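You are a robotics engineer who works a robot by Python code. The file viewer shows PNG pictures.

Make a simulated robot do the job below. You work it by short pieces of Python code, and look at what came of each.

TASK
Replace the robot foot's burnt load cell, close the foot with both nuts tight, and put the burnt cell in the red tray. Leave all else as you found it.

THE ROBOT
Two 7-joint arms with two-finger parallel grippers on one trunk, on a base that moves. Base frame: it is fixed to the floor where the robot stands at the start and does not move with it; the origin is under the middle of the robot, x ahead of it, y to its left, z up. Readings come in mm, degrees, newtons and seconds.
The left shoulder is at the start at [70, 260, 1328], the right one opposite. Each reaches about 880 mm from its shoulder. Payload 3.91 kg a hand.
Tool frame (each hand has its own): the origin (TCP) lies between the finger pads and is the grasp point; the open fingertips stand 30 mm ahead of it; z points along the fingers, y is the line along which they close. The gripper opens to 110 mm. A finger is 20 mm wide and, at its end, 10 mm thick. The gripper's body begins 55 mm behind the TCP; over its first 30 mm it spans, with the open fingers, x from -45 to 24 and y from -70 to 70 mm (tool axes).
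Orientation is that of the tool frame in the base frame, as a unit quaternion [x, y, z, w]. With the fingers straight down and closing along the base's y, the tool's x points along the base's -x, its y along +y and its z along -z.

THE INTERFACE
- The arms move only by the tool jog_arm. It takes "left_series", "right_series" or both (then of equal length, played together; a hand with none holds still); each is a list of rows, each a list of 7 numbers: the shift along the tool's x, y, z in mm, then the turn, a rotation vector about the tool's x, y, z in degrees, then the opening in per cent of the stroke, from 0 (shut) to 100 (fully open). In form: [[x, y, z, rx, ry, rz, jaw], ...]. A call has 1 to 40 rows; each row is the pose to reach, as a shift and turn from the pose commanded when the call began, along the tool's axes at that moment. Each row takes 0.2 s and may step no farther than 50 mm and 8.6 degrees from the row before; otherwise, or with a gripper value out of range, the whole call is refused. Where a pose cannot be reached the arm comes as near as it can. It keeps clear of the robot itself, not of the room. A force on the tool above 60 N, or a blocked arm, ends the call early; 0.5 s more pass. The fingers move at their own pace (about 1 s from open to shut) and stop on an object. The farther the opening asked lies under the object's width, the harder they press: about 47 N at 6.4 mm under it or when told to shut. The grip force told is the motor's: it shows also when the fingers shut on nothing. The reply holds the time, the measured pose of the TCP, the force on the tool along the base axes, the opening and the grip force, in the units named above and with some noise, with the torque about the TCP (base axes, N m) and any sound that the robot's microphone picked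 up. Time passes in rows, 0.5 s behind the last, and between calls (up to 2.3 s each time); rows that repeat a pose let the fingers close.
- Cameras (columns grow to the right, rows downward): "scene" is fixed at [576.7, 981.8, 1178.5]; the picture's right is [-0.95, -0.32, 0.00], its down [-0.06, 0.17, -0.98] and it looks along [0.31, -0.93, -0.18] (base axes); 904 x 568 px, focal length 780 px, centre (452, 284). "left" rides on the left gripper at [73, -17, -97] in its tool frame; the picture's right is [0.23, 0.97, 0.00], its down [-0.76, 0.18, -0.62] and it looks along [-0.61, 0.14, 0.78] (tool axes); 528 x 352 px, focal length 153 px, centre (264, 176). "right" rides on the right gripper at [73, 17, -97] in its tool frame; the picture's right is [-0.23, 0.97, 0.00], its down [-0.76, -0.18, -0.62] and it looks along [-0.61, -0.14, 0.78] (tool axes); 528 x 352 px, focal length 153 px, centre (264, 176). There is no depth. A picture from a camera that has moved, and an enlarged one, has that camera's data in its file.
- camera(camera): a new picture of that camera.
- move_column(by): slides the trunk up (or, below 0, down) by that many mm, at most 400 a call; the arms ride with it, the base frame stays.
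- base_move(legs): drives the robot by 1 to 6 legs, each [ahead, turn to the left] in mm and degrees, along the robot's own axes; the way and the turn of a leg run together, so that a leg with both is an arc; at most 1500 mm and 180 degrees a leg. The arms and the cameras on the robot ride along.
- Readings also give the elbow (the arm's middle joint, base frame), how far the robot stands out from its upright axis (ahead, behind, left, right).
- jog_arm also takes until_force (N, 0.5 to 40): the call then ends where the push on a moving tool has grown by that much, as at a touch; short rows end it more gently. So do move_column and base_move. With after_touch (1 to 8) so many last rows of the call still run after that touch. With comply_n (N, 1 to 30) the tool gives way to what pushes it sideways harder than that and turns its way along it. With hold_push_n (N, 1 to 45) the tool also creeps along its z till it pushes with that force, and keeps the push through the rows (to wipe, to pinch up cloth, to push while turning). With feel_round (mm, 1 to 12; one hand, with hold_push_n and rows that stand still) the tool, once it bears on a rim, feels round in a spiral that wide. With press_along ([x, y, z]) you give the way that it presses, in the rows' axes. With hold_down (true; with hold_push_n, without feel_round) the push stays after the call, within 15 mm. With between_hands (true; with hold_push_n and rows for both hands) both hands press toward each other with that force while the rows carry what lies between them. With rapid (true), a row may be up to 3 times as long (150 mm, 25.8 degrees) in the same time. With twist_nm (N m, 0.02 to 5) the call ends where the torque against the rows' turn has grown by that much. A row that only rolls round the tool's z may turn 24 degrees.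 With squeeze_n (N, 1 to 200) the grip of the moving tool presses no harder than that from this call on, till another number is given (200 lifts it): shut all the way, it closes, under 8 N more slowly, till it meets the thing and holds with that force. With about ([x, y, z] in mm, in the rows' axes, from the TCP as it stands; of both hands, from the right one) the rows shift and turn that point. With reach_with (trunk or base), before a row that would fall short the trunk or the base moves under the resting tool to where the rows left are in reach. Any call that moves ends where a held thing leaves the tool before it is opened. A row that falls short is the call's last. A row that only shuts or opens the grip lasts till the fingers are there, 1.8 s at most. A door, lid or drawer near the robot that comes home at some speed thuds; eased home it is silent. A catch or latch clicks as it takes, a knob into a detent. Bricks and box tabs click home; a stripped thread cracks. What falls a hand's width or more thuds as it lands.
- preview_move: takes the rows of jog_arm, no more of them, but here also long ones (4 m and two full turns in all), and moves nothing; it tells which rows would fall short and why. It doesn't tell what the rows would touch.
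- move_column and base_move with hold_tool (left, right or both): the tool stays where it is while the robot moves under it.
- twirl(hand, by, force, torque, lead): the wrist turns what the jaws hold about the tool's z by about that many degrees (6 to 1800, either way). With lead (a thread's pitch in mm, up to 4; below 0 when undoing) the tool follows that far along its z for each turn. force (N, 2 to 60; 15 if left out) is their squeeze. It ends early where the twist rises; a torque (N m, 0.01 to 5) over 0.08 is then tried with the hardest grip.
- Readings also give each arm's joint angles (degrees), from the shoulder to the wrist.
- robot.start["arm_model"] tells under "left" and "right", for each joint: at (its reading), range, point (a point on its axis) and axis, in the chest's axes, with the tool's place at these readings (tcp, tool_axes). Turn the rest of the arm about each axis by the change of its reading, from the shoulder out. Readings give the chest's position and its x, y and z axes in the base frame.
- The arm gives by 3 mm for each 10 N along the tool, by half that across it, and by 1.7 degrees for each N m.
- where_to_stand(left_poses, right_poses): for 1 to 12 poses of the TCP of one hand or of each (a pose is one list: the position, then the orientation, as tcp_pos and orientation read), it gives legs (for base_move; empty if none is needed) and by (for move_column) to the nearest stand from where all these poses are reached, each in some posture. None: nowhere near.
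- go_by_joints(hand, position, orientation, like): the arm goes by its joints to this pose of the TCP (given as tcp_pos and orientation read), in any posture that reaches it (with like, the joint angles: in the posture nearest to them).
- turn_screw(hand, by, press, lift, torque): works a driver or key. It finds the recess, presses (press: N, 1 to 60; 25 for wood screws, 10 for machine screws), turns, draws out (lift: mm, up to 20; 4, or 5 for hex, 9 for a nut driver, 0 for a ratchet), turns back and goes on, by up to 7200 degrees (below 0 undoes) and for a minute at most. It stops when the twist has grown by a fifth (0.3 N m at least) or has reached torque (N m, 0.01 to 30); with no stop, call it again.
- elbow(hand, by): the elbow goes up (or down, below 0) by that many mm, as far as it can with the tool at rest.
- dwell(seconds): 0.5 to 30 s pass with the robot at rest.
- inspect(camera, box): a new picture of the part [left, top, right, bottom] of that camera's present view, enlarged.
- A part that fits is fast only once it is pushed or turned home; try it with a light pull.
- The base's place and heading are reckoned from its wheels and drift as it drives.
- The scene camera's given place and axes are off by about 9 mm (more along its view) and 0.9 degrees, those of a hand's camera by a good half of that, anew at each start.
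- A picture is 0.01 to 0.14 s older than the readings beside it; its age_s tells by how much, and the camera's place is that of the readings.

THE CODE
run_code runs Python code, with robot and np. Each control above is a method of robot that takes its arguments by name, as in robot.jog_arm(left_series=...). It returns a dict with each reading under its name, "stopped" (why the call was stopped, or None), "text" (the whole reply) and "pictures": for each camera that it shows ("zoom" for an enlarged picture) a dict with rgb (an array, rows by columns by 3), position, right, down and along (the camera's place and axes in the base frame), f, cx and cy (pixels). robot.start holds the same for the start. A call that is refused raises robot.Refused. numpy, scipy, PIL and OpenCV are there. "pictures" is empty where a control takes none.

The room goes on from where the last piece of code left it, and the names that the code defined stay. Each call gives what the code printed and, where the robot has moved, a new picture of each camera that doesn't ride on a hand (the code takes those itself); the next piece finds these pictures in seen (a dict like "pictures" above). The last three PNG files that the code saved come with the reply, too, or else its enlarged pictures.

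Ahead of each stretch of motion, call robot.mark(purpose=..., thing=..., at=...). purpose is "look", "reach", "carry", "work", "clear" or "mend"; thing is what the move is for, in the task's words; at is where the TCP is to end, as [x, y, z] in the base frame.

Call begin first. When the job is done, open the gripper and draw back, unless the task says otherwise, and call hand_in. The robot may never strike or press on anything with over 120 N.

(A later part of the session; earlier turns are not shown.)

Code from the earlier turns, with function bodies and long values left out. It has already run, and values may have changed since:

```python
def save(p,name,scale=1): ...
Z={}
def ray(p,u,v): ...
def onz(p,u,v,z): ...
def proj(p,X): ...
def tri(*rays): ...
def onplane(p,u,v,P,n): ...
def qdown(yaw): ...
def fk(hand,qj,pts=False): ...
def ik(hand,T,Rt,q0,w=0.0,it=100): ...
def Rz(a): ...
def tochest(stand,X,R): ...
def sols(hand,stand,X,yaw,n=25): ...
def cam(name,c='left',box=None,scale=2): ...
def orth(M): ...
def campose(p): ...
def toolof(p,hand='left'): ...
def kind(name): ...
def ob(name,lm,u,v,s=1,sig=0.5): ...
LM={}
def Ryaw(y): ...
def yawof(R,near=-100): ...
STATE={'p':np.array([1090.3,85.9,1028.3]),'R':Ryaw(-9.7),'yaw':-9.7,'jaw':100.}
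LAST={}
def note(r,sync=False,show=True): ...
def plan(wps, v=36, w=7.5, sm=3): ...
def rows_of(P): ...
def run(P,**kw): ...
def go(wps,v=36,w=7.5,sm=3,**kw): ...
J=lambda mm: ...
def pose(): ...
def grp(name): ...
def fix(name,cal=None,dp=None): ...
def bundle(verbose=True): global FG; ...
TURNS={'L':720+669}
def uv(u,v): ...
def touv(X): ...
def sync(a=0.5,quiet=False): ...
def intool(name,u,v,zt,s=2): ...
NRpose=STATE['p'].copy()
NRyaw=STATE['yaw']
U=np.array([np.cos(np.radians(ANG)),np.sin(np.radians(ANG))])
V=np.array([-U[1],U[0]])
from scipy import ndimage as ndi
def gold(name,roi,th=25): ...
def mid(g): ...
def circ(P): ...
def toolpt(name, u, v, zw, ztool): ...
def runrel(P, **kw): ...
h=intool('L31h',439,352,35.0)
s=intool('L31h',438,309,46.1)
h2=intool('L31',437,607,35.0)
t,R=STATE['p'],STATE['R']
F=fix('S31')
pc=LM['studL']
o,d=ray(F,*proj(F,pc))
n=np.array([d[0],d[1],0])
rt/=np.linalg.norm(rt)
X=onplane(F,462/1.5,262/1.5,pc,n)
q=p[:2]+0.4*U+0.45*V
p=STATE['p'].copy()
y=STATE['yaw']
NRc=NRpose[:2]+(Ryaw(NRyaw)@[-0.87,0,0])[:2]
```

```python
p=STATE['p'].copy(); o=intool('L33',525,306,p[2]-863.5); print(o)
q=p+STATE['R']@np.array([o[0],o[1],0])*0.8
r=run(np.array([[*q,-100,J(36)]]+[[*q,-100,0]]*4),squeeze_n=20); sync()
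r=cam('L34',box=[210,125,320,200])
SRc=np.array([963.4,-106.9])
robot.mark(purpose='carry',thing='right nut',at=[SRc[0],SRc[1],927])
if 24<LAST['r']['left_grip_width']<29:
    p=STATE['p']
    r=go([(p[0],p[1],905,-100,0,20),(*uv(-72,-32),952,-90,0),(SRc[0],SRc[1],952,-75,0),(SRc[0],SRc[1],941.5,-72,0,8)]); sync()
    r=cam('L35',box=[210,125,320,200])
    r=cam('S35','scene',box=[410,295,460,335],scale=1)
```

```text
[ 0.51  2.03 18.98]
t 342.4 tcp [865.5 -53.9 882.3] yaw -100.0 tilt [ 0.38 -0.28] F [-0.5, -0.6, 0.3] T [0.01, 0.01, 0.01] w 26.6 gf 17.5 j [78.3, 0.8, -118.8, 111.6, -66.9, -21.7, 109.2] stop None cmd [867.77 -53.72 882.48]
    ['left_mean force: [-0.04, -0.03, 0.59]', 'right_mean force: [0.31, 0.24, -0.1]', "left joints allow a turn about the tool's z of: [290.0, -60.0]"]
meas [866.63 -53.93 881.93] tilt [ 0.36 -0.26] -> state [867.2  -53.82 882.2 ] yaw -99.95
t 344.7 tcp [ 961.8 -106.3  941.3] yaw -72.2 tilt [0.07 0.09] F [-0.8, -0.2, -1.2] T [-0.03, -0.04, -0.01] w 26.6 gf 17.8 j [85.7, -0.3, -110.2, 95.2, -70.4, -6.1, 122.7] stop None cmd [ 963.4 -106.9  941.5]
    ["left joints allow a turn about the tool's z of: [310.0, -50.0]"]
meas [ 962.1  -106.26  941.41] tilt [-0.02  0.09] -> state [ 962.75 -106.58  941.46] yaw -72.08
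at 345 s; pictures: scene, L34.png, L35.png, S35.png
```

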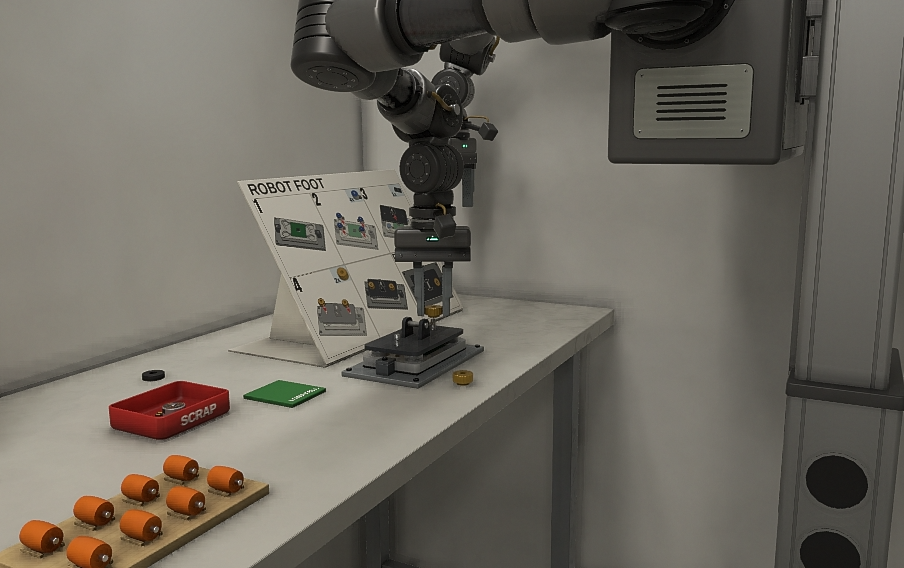

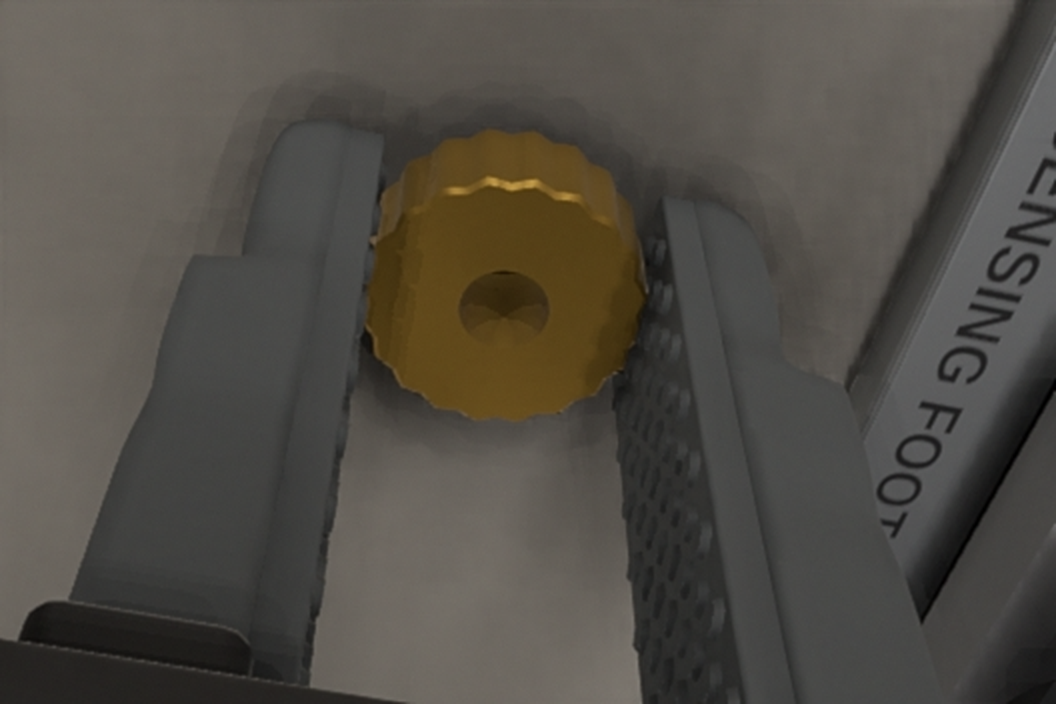

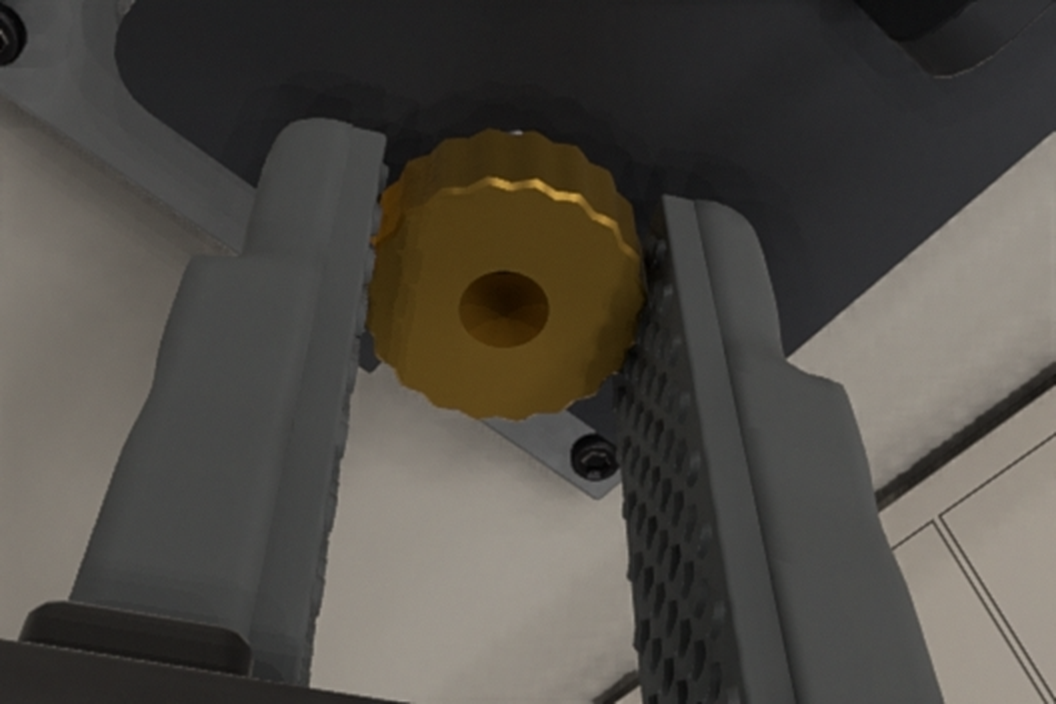

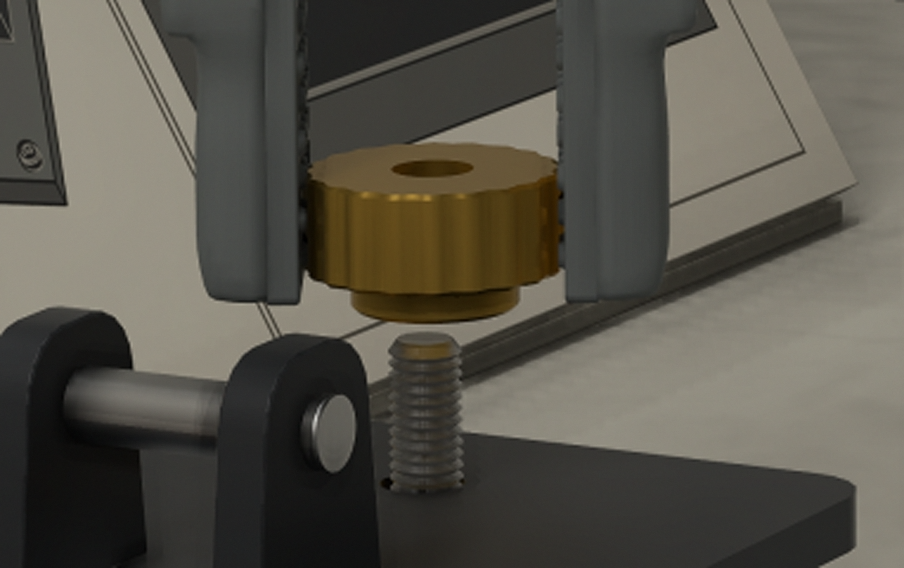

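```python
def nut_offset(Lname,Sname,npx,spx_nut,stud,marks):
    F=fix(Sname); o,d=ray(F,*proj(F,stud)); n=np.array([d[0],d[1],0]); rt=np.array([d[1],-d[0],0]);rt/=np.linalg.norm(rt)
    X=onplane(F,*spx_nut[0],stud,n); S=onplane(F,*spx_nut[1],stud,n)
    lat=(X-S)@rt; ztop=X[2]-S[2]+stud[2]
    zt=float(STATE['p'][2]); t,R=toolof(Z[Lname]); nt=intool(Lname,*npx,zt-ztop); print('lateral',lat,'nut top z',ztop,'nut in tool',nt)
    nut=R@nt
    for k,px in marks.items():
        a=toolpt(Lname,*px,LM[k][2],zt); e=(a-nut)[:2]+(stud-LM[k])[:2]
        print(k,'stud-nut',e,'lat',e@rt[:2],'depth',e@n[:2]/np.linalg.norm(n))
    e=(stud-STATE['p']-nut)[:2]; print('by readings',e,'lat',e@rt[:2],'depth',e@n[:2]/np.linalg.norm(n))
    return rt[:2],n[:2]/np.linalg.norm(n)
rt,dn=nut_offset('L35','S35',(504,309),[(433,168),(424,340)],LM['studR'],{'scrFR':(595,457)})
print(rt,dn)
r=cam('L35b',box=[170,100,330,206])
```

```text
lateral 1.1521249948338843 nut top z 923.9591244742604 nut in tool [ 0.61 -0.1  17.5 ]
scrFR stud-nut [107.07 -18.59] lat -94.97493794748098 depth 52.81920634667983
by readings [ 0.95 -0.83] lat -0.6222926469489765 depth 1.1002754558412848
[-0.94 -0.33] [ 0.33 -0.94]
at 345 s; pictures: L35b.png
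```

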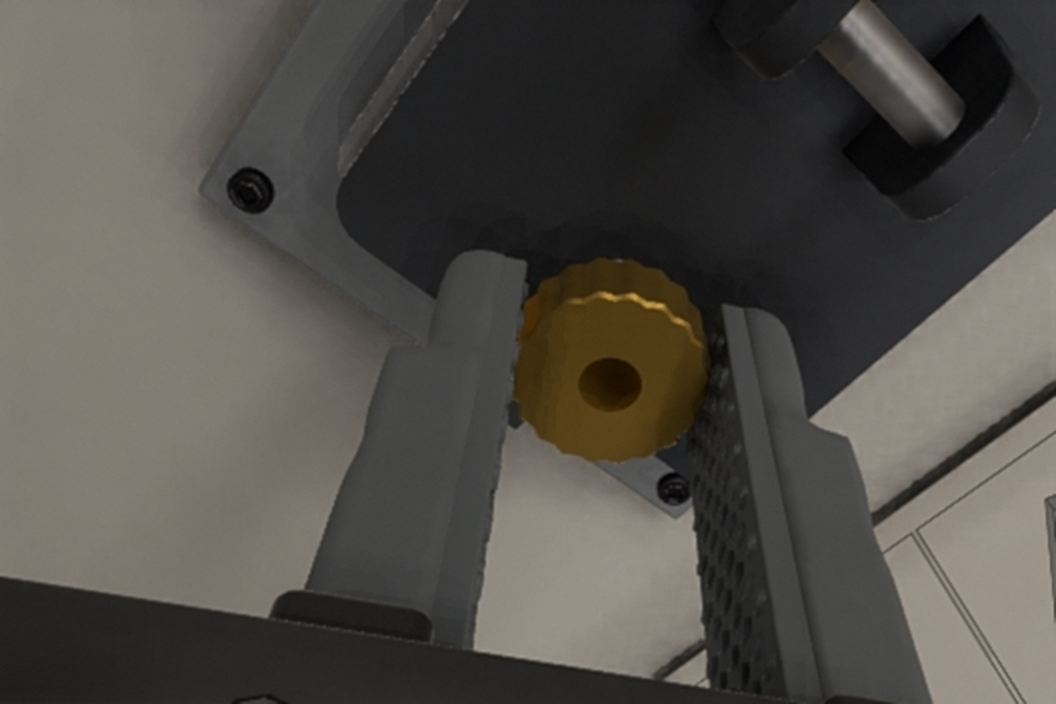

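```python
rt,dn=nut_offset('L35b','S35',(610,384),[(433,168),(424,340)],LM['studR'],{'scrFR':(250,192),'scrBR':(674,491)})
```

```text
lateral 1.1521249948338843 nut top z 923.9591244742604 nut in tool [ 0.67 -0.13 17.5 ]
scrFR stud-nut [ 1.33 -0.69] lat -1.0312928838595152 depth 1.0868569592717305
scrBR stud-nut [ 0.64 -1.12] lat -0.2351916914532263 depth 1.2645403895763774
by readings [ 1.   -0.88] lat -0.6530926594712126 depth 1.1595200576001898
at 345 s; pictures: none, as the robot has not moved
```

```python
p=STATE['p'].copy(); q=p[:2]-1.0*rt+0.85*dn
r=runrel([(*q,z,0) for z in (940.3,939,937.5,936,934,932,930,928,926,924.5,923)],until_force=4); sync(0.5)
r=cam('L36',box=[210,125,320,200])
r=cam('S36','scene',box=[410,295,460,335],scale=1)
```

```text
t 347.6 tcp [ 963.8 -107.1  926.5] yaw -71.6 tilt [-0.03  0.16] F [-0.7, 0.7, 0.0] T [0.02, 0.0, -0.02] w 26.6 gf 17.6 j [83.9, -0.6, -111.1, 93.0, -69.4, -7.2, 121.4] stop stopped in row 11 (left hand): the force on the tool changed by as much as was asked; the commanded pose now lies on the row's line, as far along as the tool got cmd [ 963.8 -107.1  926.5]
    ["left joints allow a turn about the tool's z of: [310.0, -50.0]", "stopped in row 11 (left hand): the force on the tool changed by as much as was asked; the commanded pose now lies on the row's line, as far along as the tool got"]
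meas [ 964.82 -107.43  925.93] tilt [0.01 0.12] -> state [ 964.31 -107.26  926.21] yaw -71.63
at 348 s; pictures: scene, L36.png, S36.png
```

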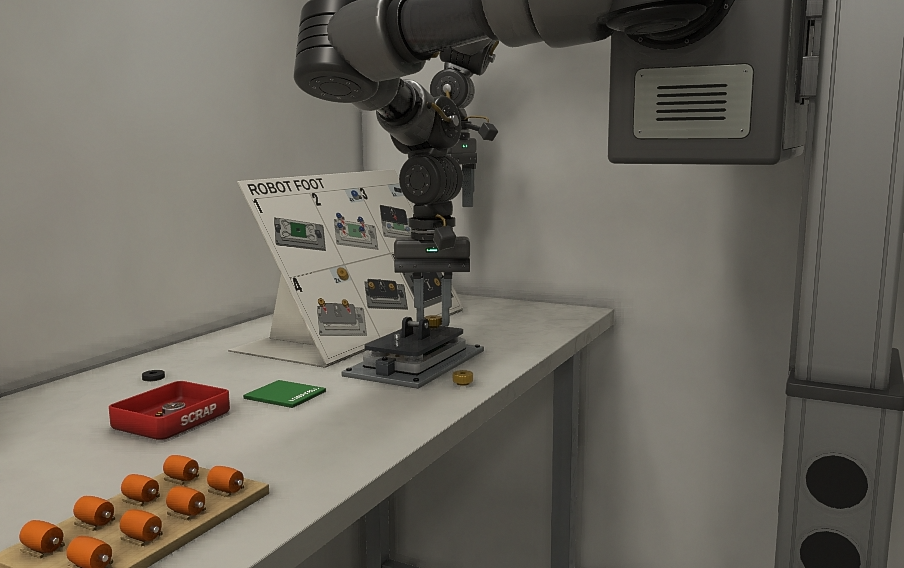

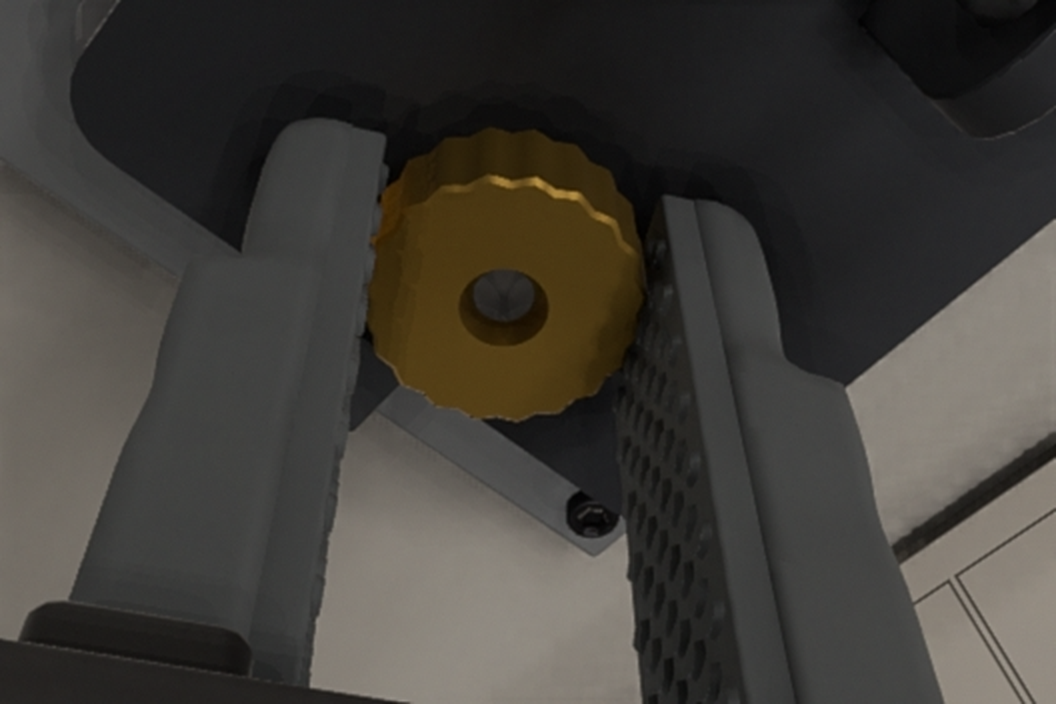

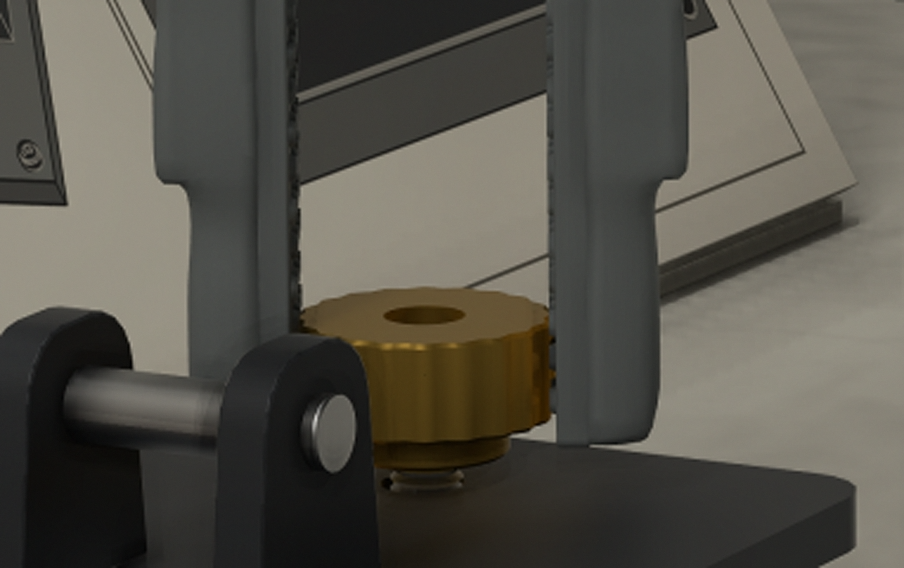

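```python
robot.mark(purpose='work',thing='right nut',at=[SRc[0],SRc[1],922])
r=robot.twirl(hand='left',by=1800,force=20,torque=1.0,lead=1.25)
note(r,sync=True); sync(); TURNS['R+']=r['fingers rolled']
r=cam('L37',box=[210,125,320,200])
r=cam('S37','scene',box=[410,295,460,335],scale=1)
```

```text
t 425.6 tcp [ 962.7 -106.8  920.3] yaw 25.4 tilt [-0.47  0.01] F [0.0, -0.2, 0.1] T [-0.03, -0.01, -0.01] w 41.3 gf 0.2 j [85.2, -1.3, -114.8, 92.8, -65.4, -5.5, -141.1] stop None cmd [ 962.7 -106.8  920.3]
    ['left_mean force: [0.44, 0.03, 0.18]', 'right_mean force: [0.11, 0.31, -0.17]', 'fingers rolled: 1162.0', 'strokes: 9']
meas [ 962.94 -106.43  919.86] tilt [-0.49  0.02] -> state [ 962.82 -106.62  920.08] yaw 25.41
at 426 s; pictures: scene, L37.png, S37.png
```

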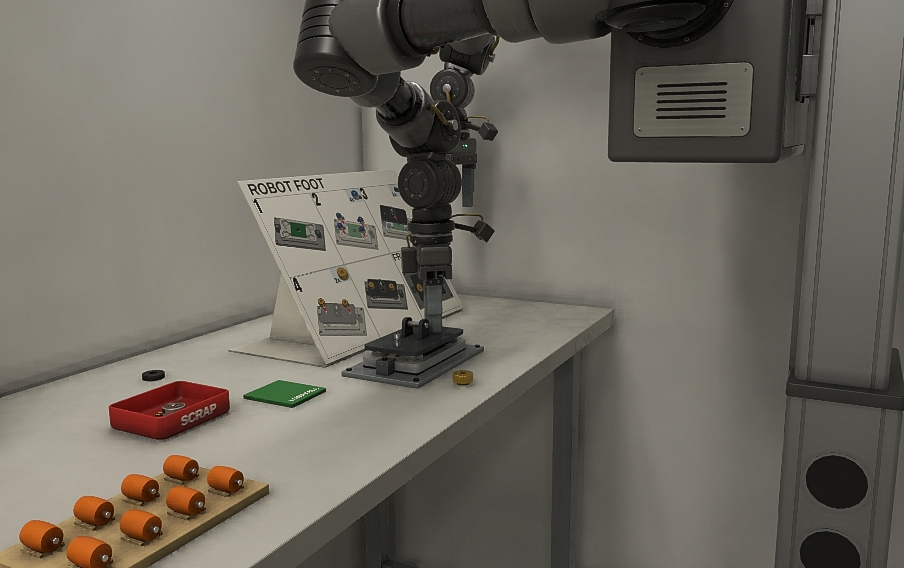

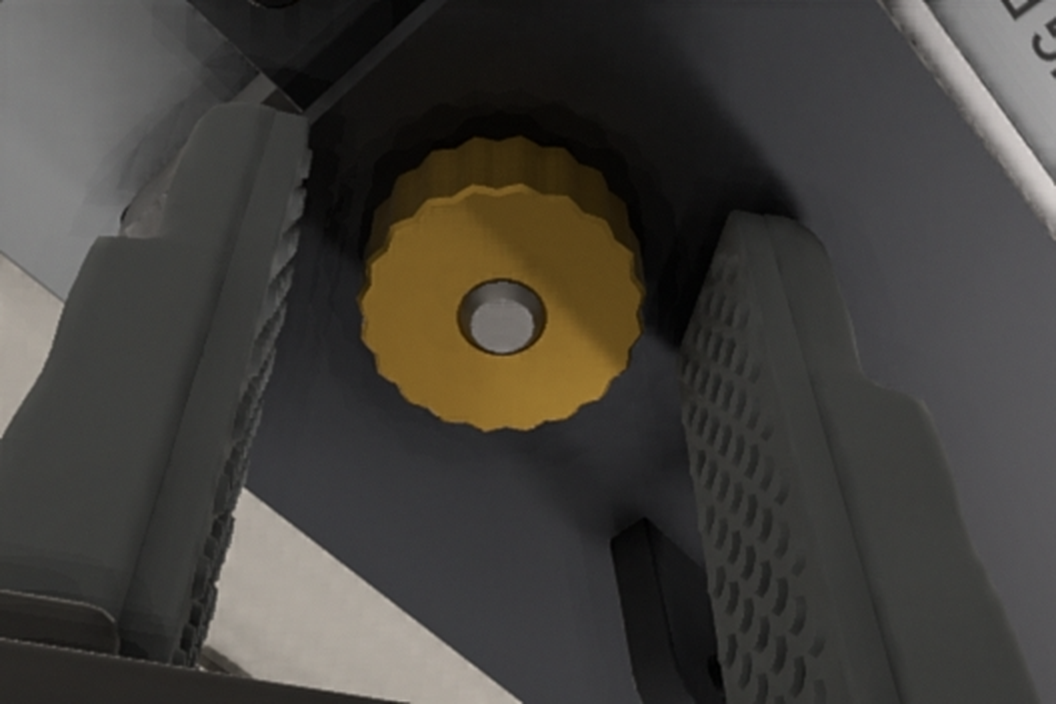

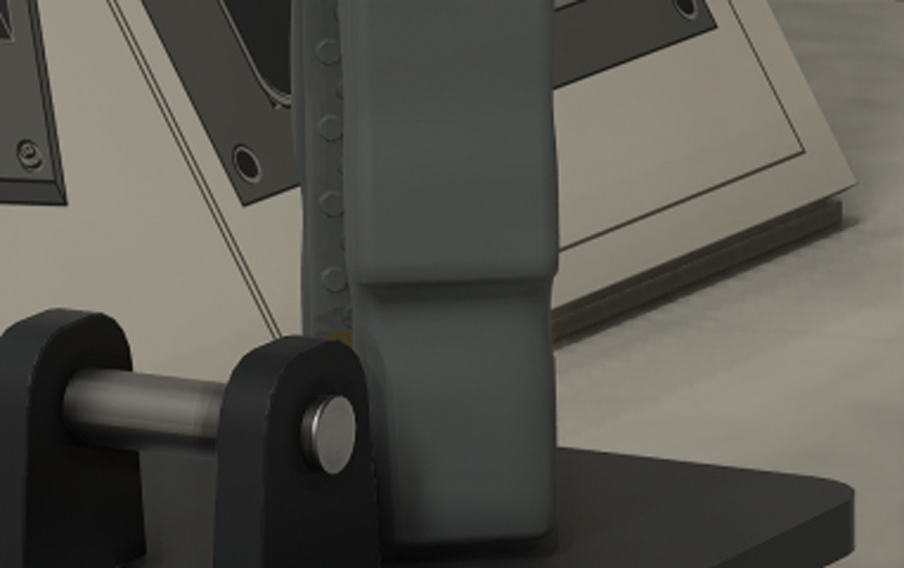

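```python
STATE['yaw']-=360
p=STATE['p'].copy(); STATE['jaw']=J(41.3)
r=runrel([(p[0],p[1],p[2]+1.8,J(41.3))])
r=robot.twirl(hand='left',by=360,force=20,torque=1.0,lead=1.25)
print(r['text'])
note(r,sync=True); sync(); TURNS['R+']+=r['fingers rolled']
r=cam('L38',box=[210,125,320,200])
r=cam('S38','scene',box=[410,295,460,335],scale=1)
```

```text
t 426.3 tcp [ 963.6 -106.6  921.1] yaw -334.6 tilt [-0.47  0.01] F [0.6, 0.3, 0.7] T [0.02, -0.02, 0.02] w 41.3 gf 0.1 j [85.3, -1.3, -114.6, 92.9, -65.5, -5.4, -141.0] stop None cmd [ 962.82 -106.62  921.88]
    ["left joints allow a turn about the tool's z of: [40.0, -320.0]"]
time_s: 452.8
left_tcp_pos: [964.6, -106.9, 921.2]
left_orientation: [-0.217, 0.976, 0.002, -0.004]
left_force: [0.4, 1.0, -0.3]
left_mean force: [-0.23, 0.0, -1.08]
left_ft_torque: [0.01, 0.02, 0.03]
left_grip_width: 41.9
left_grip_force: 0.0
left_joint angles: [84.6, -1.3, -113.8, 92.2, -66.6, -5.7, -141.9]
left_elbow: [1003.5, 99.0, 1285.1]
right_tcp_pos: [1031.6, -424.6, 1071.4]
right_orientation: [0.083, 0.997, 0.001, 0.001]
right_force: [0.2, 0.0, -0.8]
right_mean force: [0.05, 0.28, 0.0]
right_ft_torque: [0.03, 0.01, 0.05]
right_grip_width: 110.0
right_grip_force: 0.2
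right_joint angles: [117.0, -17.7, 142.1, 96.3, 44.7, 21.3, -165.2]
right_elbow: [900.4, -273.4, 1474.4]
trunk travel left (down, up): [-841.0, 99.0]
robot x, y, heading: [525.2, -41.7, -9.7]
stands out: [609.0, 284.0, 324.0, 362.0]
chest position: [524.8, -44.3, 1331.5]
chest axes: [[0.9859, -0.1676, -0.0002], [0.1676, 0.9859, 0.0001], [0.0002, -0.0001, 1.0]]
fingers rolled: 360.0
strokes: 3
t 452.8 tcp [ 964.6 -106.9  921.2] yaw -334.9 tilt [-0.5   0.12] F [0.4, 1.0, -0.3] T [0.01, 0.02, 0.03] w 41.9 gf 0.0 j [84.6, -1.3, -113.8, 92.2, -66.6, -5.7, -141.9] stop None cmd [ 964.6 -106.9  921.2]
    ['left_mean force: [-0.23, 0.0, -1.08]', 'right_mean force: [0.05, 0.28, 0.0]', 'fingers rolled: 360.0', 'strokes: 3']
meas [ 964.16 -107.44  920.52] tilt [-0.51  0.17] -> state [ 964.38 -107.17  920.86] yaw -334.90
at 453 s; pictures: scene, L38.png, S38.png
```

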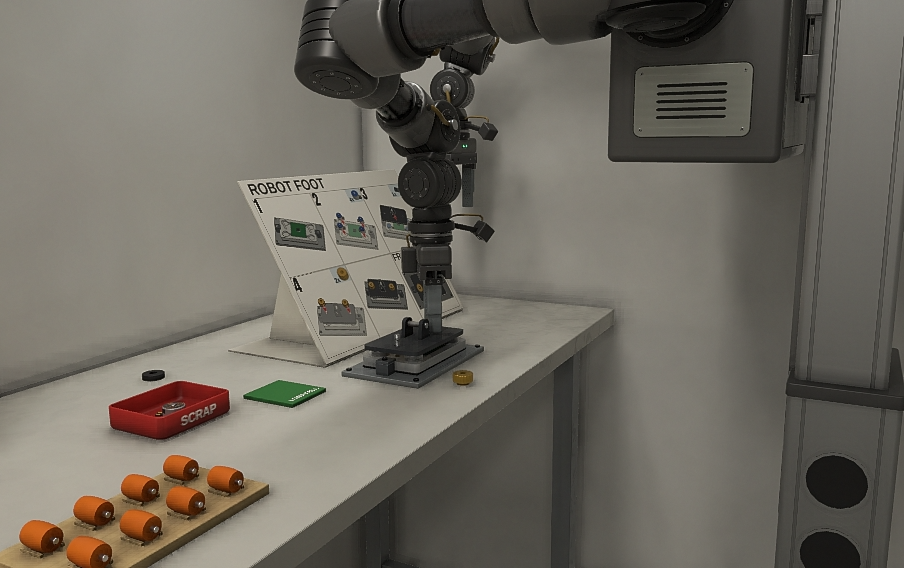

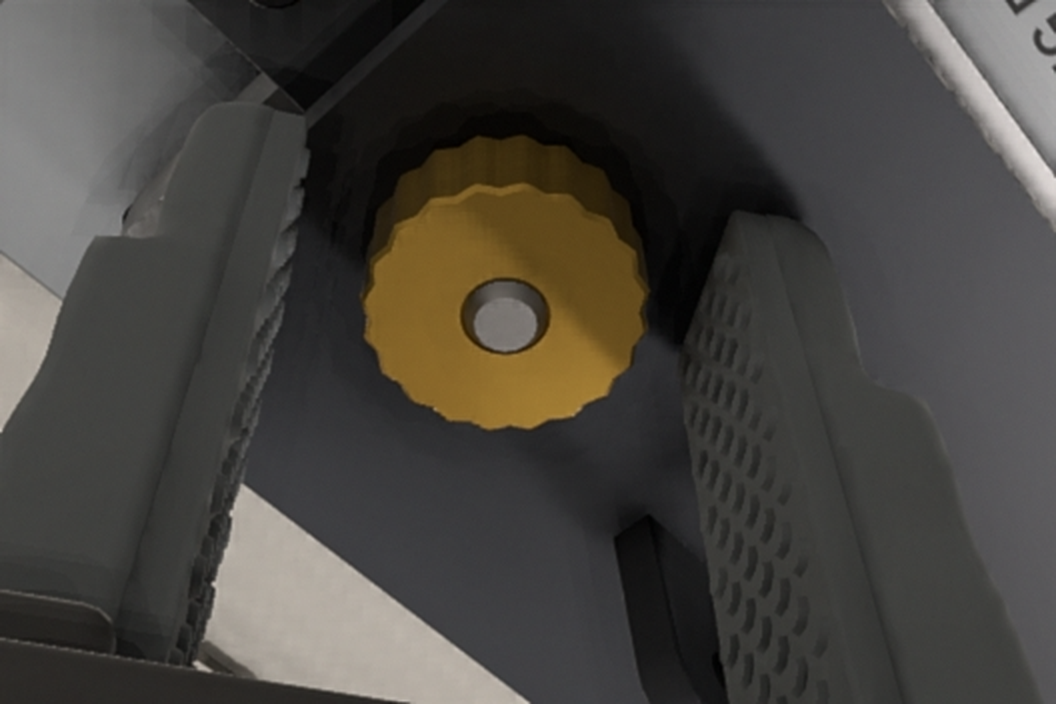

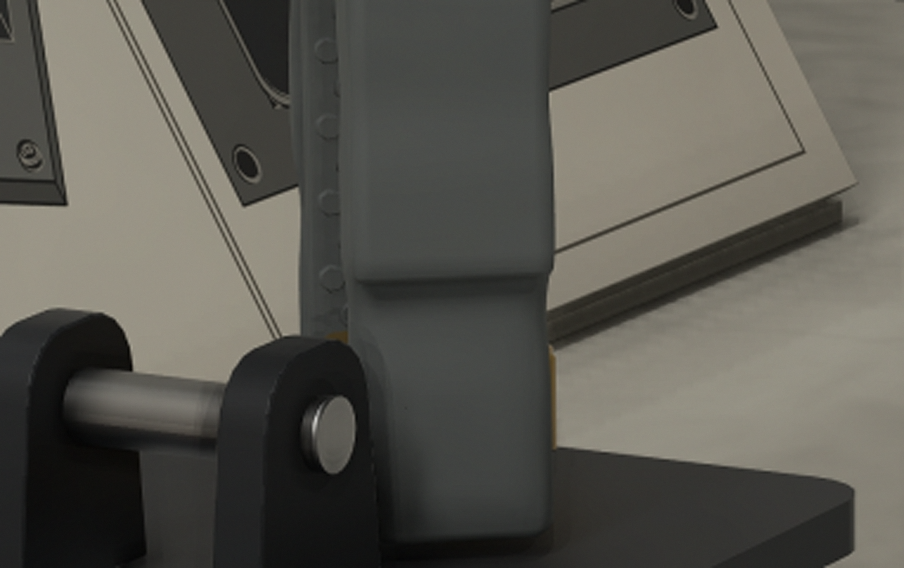

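```python
p=STATE['p'].copy()
r=runrel([(p[0],p[1],p[2]+0.6,0)]*3,squeeze_n=200)
r=cam('L39',box=[210,125,320,200])
rows=[[0,0,0,0,0,a,0] for a in np.arange(1.5,25.6,1.5)]
r=robot.jog_arm(left_series=rows,twist_nm=0.8); note(r,sync=True); sync()
r=cam('L40',box=[210,125,320,200])
```

```text
t 454.0 tcp [ 964.7 -106.7  921. ] yaw -335.0 tilt [-0.52  0.24] F [-0.4, -0.1, -0.5] T [0.03, -0.07, -0.08] w 26.1 gf 47.0 j [84.6, -1.3, -113.9, 92.1, -66.6, -5.6, -142.0] stop None cmd [ 964.38 -107.17  921.46]
    ['left_mean force: [-0.62, 0.97, 0.67]', 'right_mean force: [0.35, 0.34, 0.04]', "left joints allow a turn about the tool's z of: [40.0, -320.0]"]
t 459.3 tcp [ 965.  -106.8  920.5] yaw -359.8 tilt [-0.34  0.23] F [-0.5, 0.1, 0.6] T [-0.02, -0.07, 0.13] w 26.8 gf 47.3 j [86.8, -2.3, -117.4, 92.8, -63.0, -4.1, -165.3] stop None cmd [ 965.  -106.8  920.5]
    ["left joints allow a turn about the tool's z of: [10.0, -340.0]"]
meas [ 964.96 -106.74  920.01] tilt [-0.35  0.22] -> state [ 964.98 -106.77  920.26] yaw -359.75
at 459 s; pictures: scene, L39.png, L40.png
```

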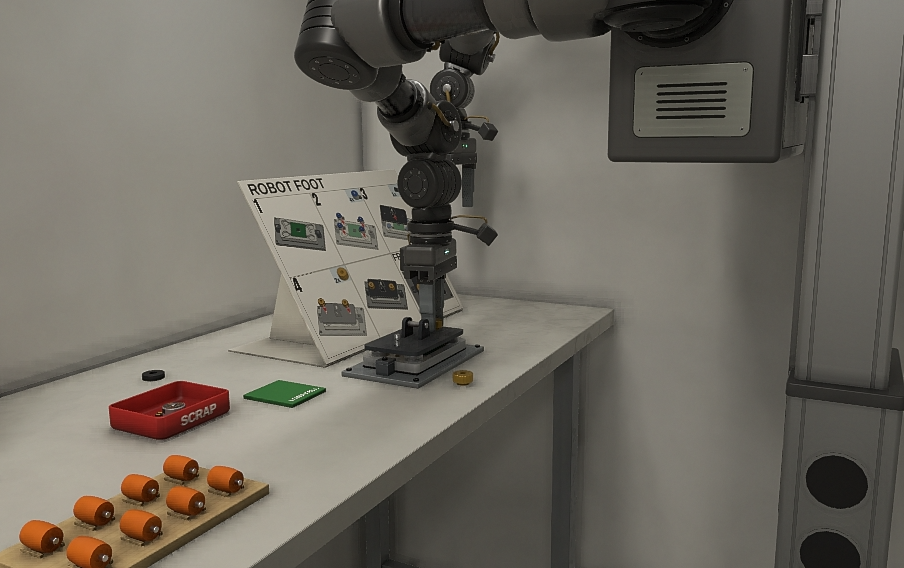

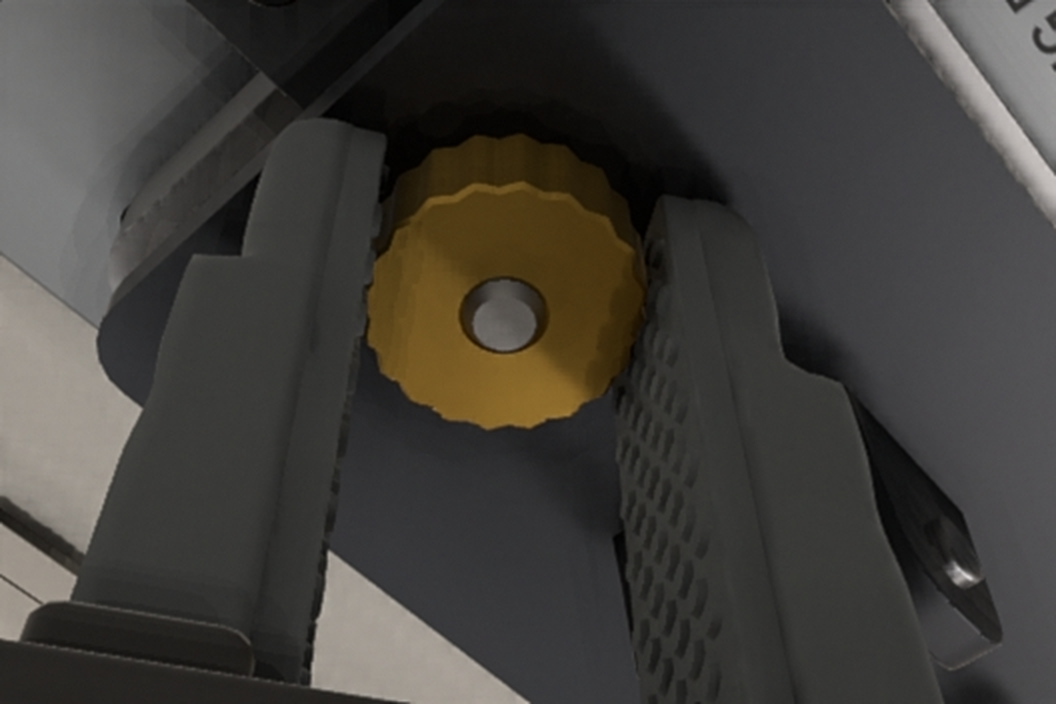

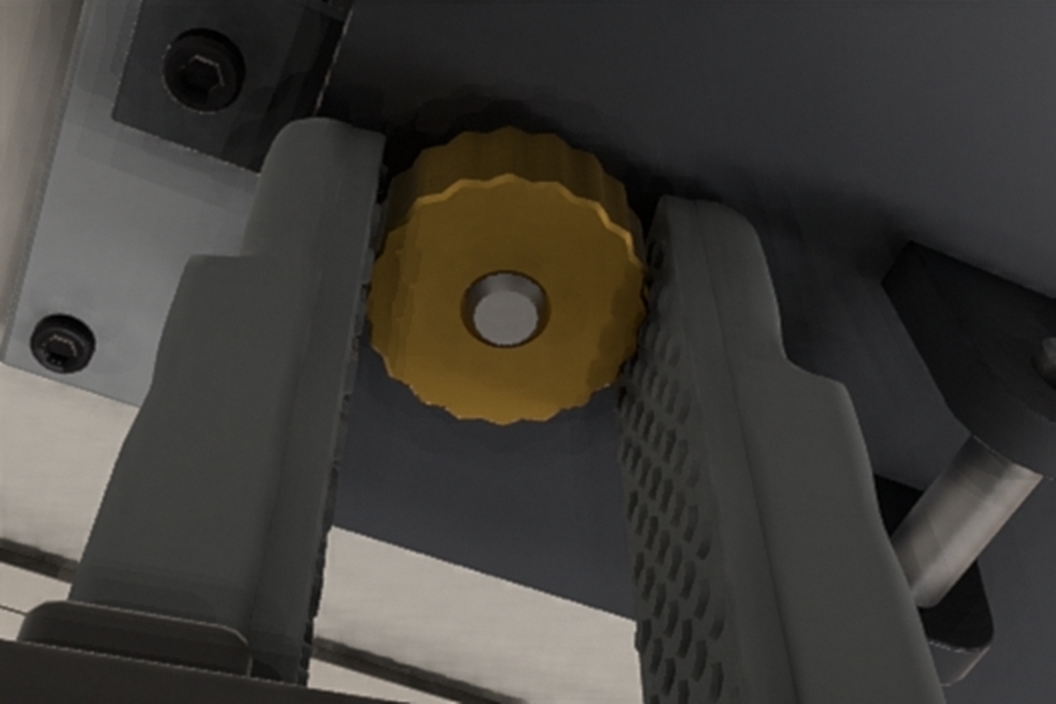

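```python
def knurl(name,cpx,zt=17.6,plot=False,a0=95,a1=265):
    # radius of the top rim against angle (tool frame), on the side away from the camera; returns world phase
    p=Z[name]; t,R=toolof(p); F=fix(name,dp={}); c=intool(name,*cpx,zt)
    im=p['rgb'].astype(np.float32); g=(im[...,0]-im[...,2])
    A=np.radians(np.arange(a0,a1,0.5))+np.radians(-13); rr=np.arange(11.5,16,0.05)
    X=c[None,None,:]+np.stack([np.cos(A)[:,None]*rr,np.sin(A)[:,None]*rr,0*A[:,None]*rr],-1)
    W=X@R.T+t-F['position']; w=W@F['along']
    u=F['cx']+F['f']*(W@F['right'])/w-0.5; v=F['cy']+F['f']*(W@F['down'])/w-0.5
    S=ndi.map_coordinates(g,[v,u],order=1); S=np.clip(S/np.maximum(S[:,:10].mean(1,keepdims=True),1),0,1)
    rad=rr[0]+S.sum(1)*0.05; m=slice(50,-50); a=A[m]; y=rad[m]; y=y-np.polyval(np.polyfit(a,y,3),a)
    best=max(range(14,28),key=lambda N:abs((y*np.exp(-1j*N*a)).sum()))
    z=(y*np.exp(-1j*20*a)).mean(); ph=-np.degrees(np.angle(z))/20
    d=R@[np.cos(np.radians(ph)),np.sin(np.radians(ph)),0]
    return best,round(abs(z),3),round(ph%18,2),round(np.degrees(np.arctan2(d[1],d[0]))%18,2)
for nm,c in [('L36',(504,307)),('L37',(502,317)),('L38',(505,316)),('L39',(504,315)),('L40',(506,309))]: print(nm,knurl(nm,c))
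print('L8',knurl('L8',(503,363),52.5))
```

```text
L36 (20, np.float64(0.124), np.float64(17.42), np.float64(0.88))
L37 (20, np.float64(0.127), np.float64(12.36), np.float64(13.06))
L38 (20, np.float64(0.129), np.float64(11.88), np.float64(13.31))
L39 (20, np.float64(0.118), np.float64(11.82), np.float64(13.3))
L40 (20, np.float64(0.142), np.float64(6.92), np.float64(11.38))
L8 (20, np.float64(0.127), np.float64(13.16), np.float64(17.1))
at 459 s; pictures: none, as the robot has not moved
```

```python
rows=[[0,0,0,0,0,0,J(36)],[0,0,-0.5,0,0,-15,J(36)],[0,0,-1,0,0,-35,J(36)],[0,0,-1,0,0,-50,J(36)],[0,0,-1,0,0,-50,0],[0,0,-1,0,0,-50,0]]
r=robot.jog_arm(left_series=rows); note(r,sync=True); sync()
r=cam('L41',box=[210,125,320,200])
rows=[[0,0,0,0,0,a,0] for a in np.arange(2,14.1,2)]
r=robot.jog_arm(left_series=rows,twist_nm=0.5); note(r,sync=True); sync()
r=cam('L42',box=[210,125,320,200])
def centre(name):
    im=Z[name]['rgb'].astype(float); g=(im[...,0]-im[...,2]>25); f=ndi.binary_fill_holes(g); h=f&~g
    lab,n=ndi.label(h); sz=ndi.sum(h,lab,range(1,n+1)); yx=np.argwhere(lab==np.argmax(sz)+1).mean(0); return ((yx[1]+.5)*2,(yx[0]+.5)*2)
for nm in ['L40','L41','L42']: c=centre(nm); print(nm,c,knurl(nm,c))
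```

```text
t 461.9 tcp [ 963.6 -107.   923.2] yaw -310.1 tilt [-0.25  0.26] F [0.1, -0.9, -0.4] T [0.01, -0.02, 0.08] w 26.0 gf 47.0 j [82.7, -0.4, -110.3, 92.0, -70.3, -7.7, -118.1] stop None cmd [ 963.6 -107.   923.2]
    ['left_mean force: [0.43, -0.65, 0.26]', 'right_mean force: [-0.05, -0.26, -0.51]', "left joints allow a turn about the tool's z of: [60.0, -290.0]"]
meas [ 964.57 -106.21  922.91] tilt [-0.22  0.31] -> state [ 964.09 -106.6   923.05] yaw -310.10
t 464.8 tcp [ 963.3 -107.4  923.2] yaw -323.5 tilt [-0.47 -0.03] F [-0.7, 0.6, -0.3] T [-0.11, -0.14, 0.28] w 26.9 gf 47.3 j [83.7, -0.7, -111.9, 92.3, -68.3, -6.7, -131.0] stop None cmd [ 963.3 -107.4  923.2]
    ["left joints allow a turn about the tool's z of: [50.0, -310.0]"]
meas [ 963.81 -106.82  922.98] tilt [-0.46 -0.05] -> state [ 963.55 -107.11  923.09] yaw -323.52
L40 (np.float64(505.8222424794895), np.float64(308.1048313582498)) (20, np.float64(0.141), np.float64(6.86), np.float64(11.44))
L41 (np.float64(504.45817490494295), np.float64(302.98669201520914)) (20, np.float64(0.123), np.float64(1.94), np.float64(11.93))
L42 (np.float64(503.8912415784408), np.float64(307.92204042348413)) (20, np.float64(0.124), np.float64(7.64), np.float64(10.86))
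at 465 s; pictures: scene, L41.png, L42.png
```

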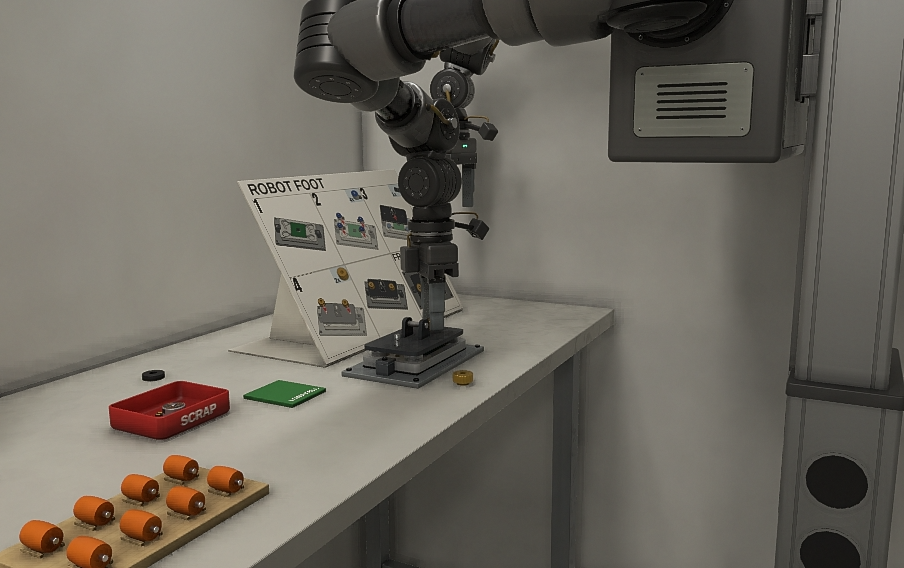

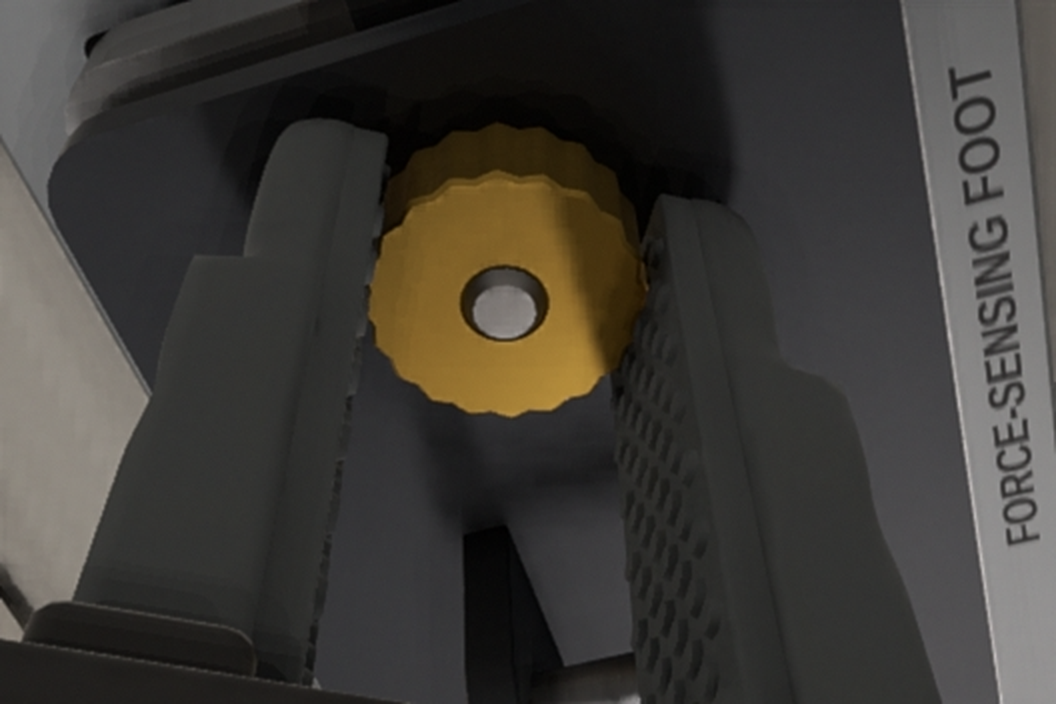

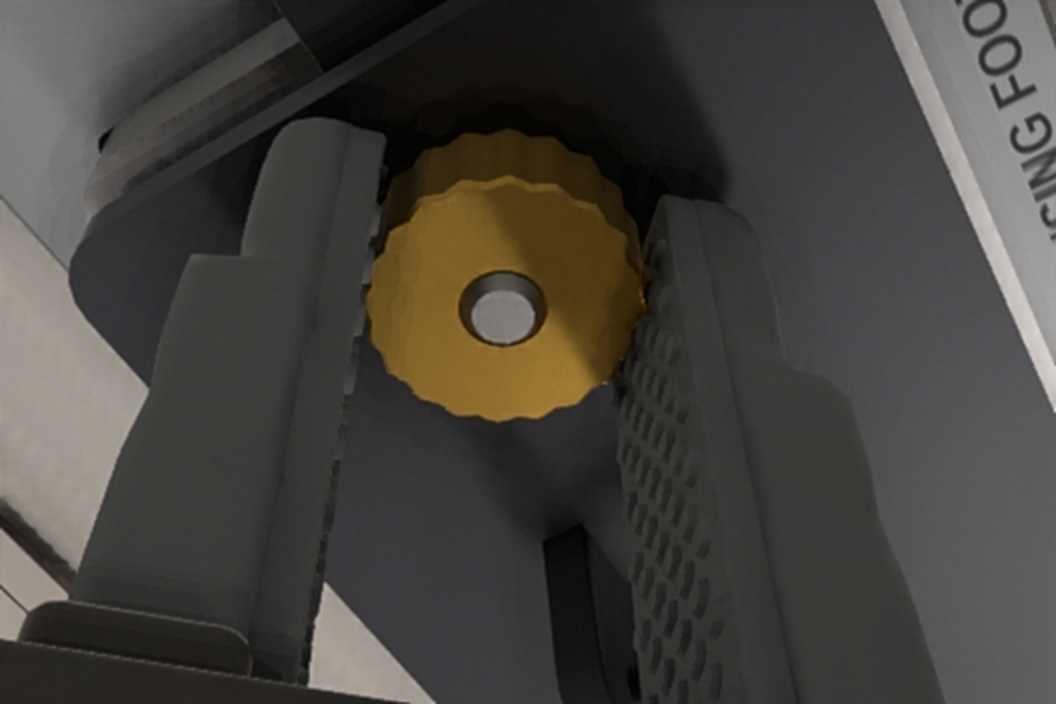

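```python
print(onz(fix('S11'),388,387,863.5),onz(fix('S11'),591,266,863.5),NRc)
p=STATE['p'].copy(); y=STATE['yaw']
robot.mark(purpose='clear',thing='right nut',at=[p[0],p[1],958])
r=runrel([(*p,J(40))])
NLc=np.array([879.1,17.0])
robot.mark(purpose='reach',thing='left nut',at=[NLc[0],NLc[1],883])
r=go([(p[0],p[1],960,y,J(40),20),(*uv(-82,32),957,-280,J(40)),(NLc[0],NLc[1],925,-270,J(40)),(NLc[0],NLc[1],883.0,-270,J(40),16)]); sync()
r=cam('L43',box=[210,125,320,200])
r=cam('S43','scene',box=[380,310,450,356],scale=1.5)
```

```text
[879.47  14.19 863.5 ] [867.43 -56.63 863.5 ] [866.33 -54.12]
t 465.4 tcp [ 964.1 -107.1  921.4] yaw -324.0 tilt [-0.47 -0.03] F [-0.2, 0.4, -0.3] T [0.01, 0.0, 0.02] w 40.6 gf 0.0 j [83.6, -0.7, -112.1, 92.1, -68.2, -6.7, -131.6] stop None cmd [ 963.55 -107.11  923.09]
    ['left_mean force: [-0.36, 0.4, 0.61]', 'right_mean force: [0.1, -0.3, 0.09]', "left joints allow a turn about the tool's z of: [50.0, -310.0]"]
t 468.6 tcp [881.8  19.  881.4] yaw -270.6 tilt [-0.16  0.33] F [-0.5, 0.6, -0.4] T [-0.03, 0.05, 0.02] w 40.6 gf 0.1 j [78.6, 12.3, -119.8, 118.6, -66.4, -24.6, -66.9] stop None cmd [879.1  17.  883. ]
    ["left joints allow a turn about the tool's z of: [110.0, -240.0]"]
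meas [882.03  18.3  881.1 ] tilt [-0.09  0.32] -> state [880.56  17.65 882.05] yaw -270.31
at 469 s; pictures: scene, L43.png, S43.png
```

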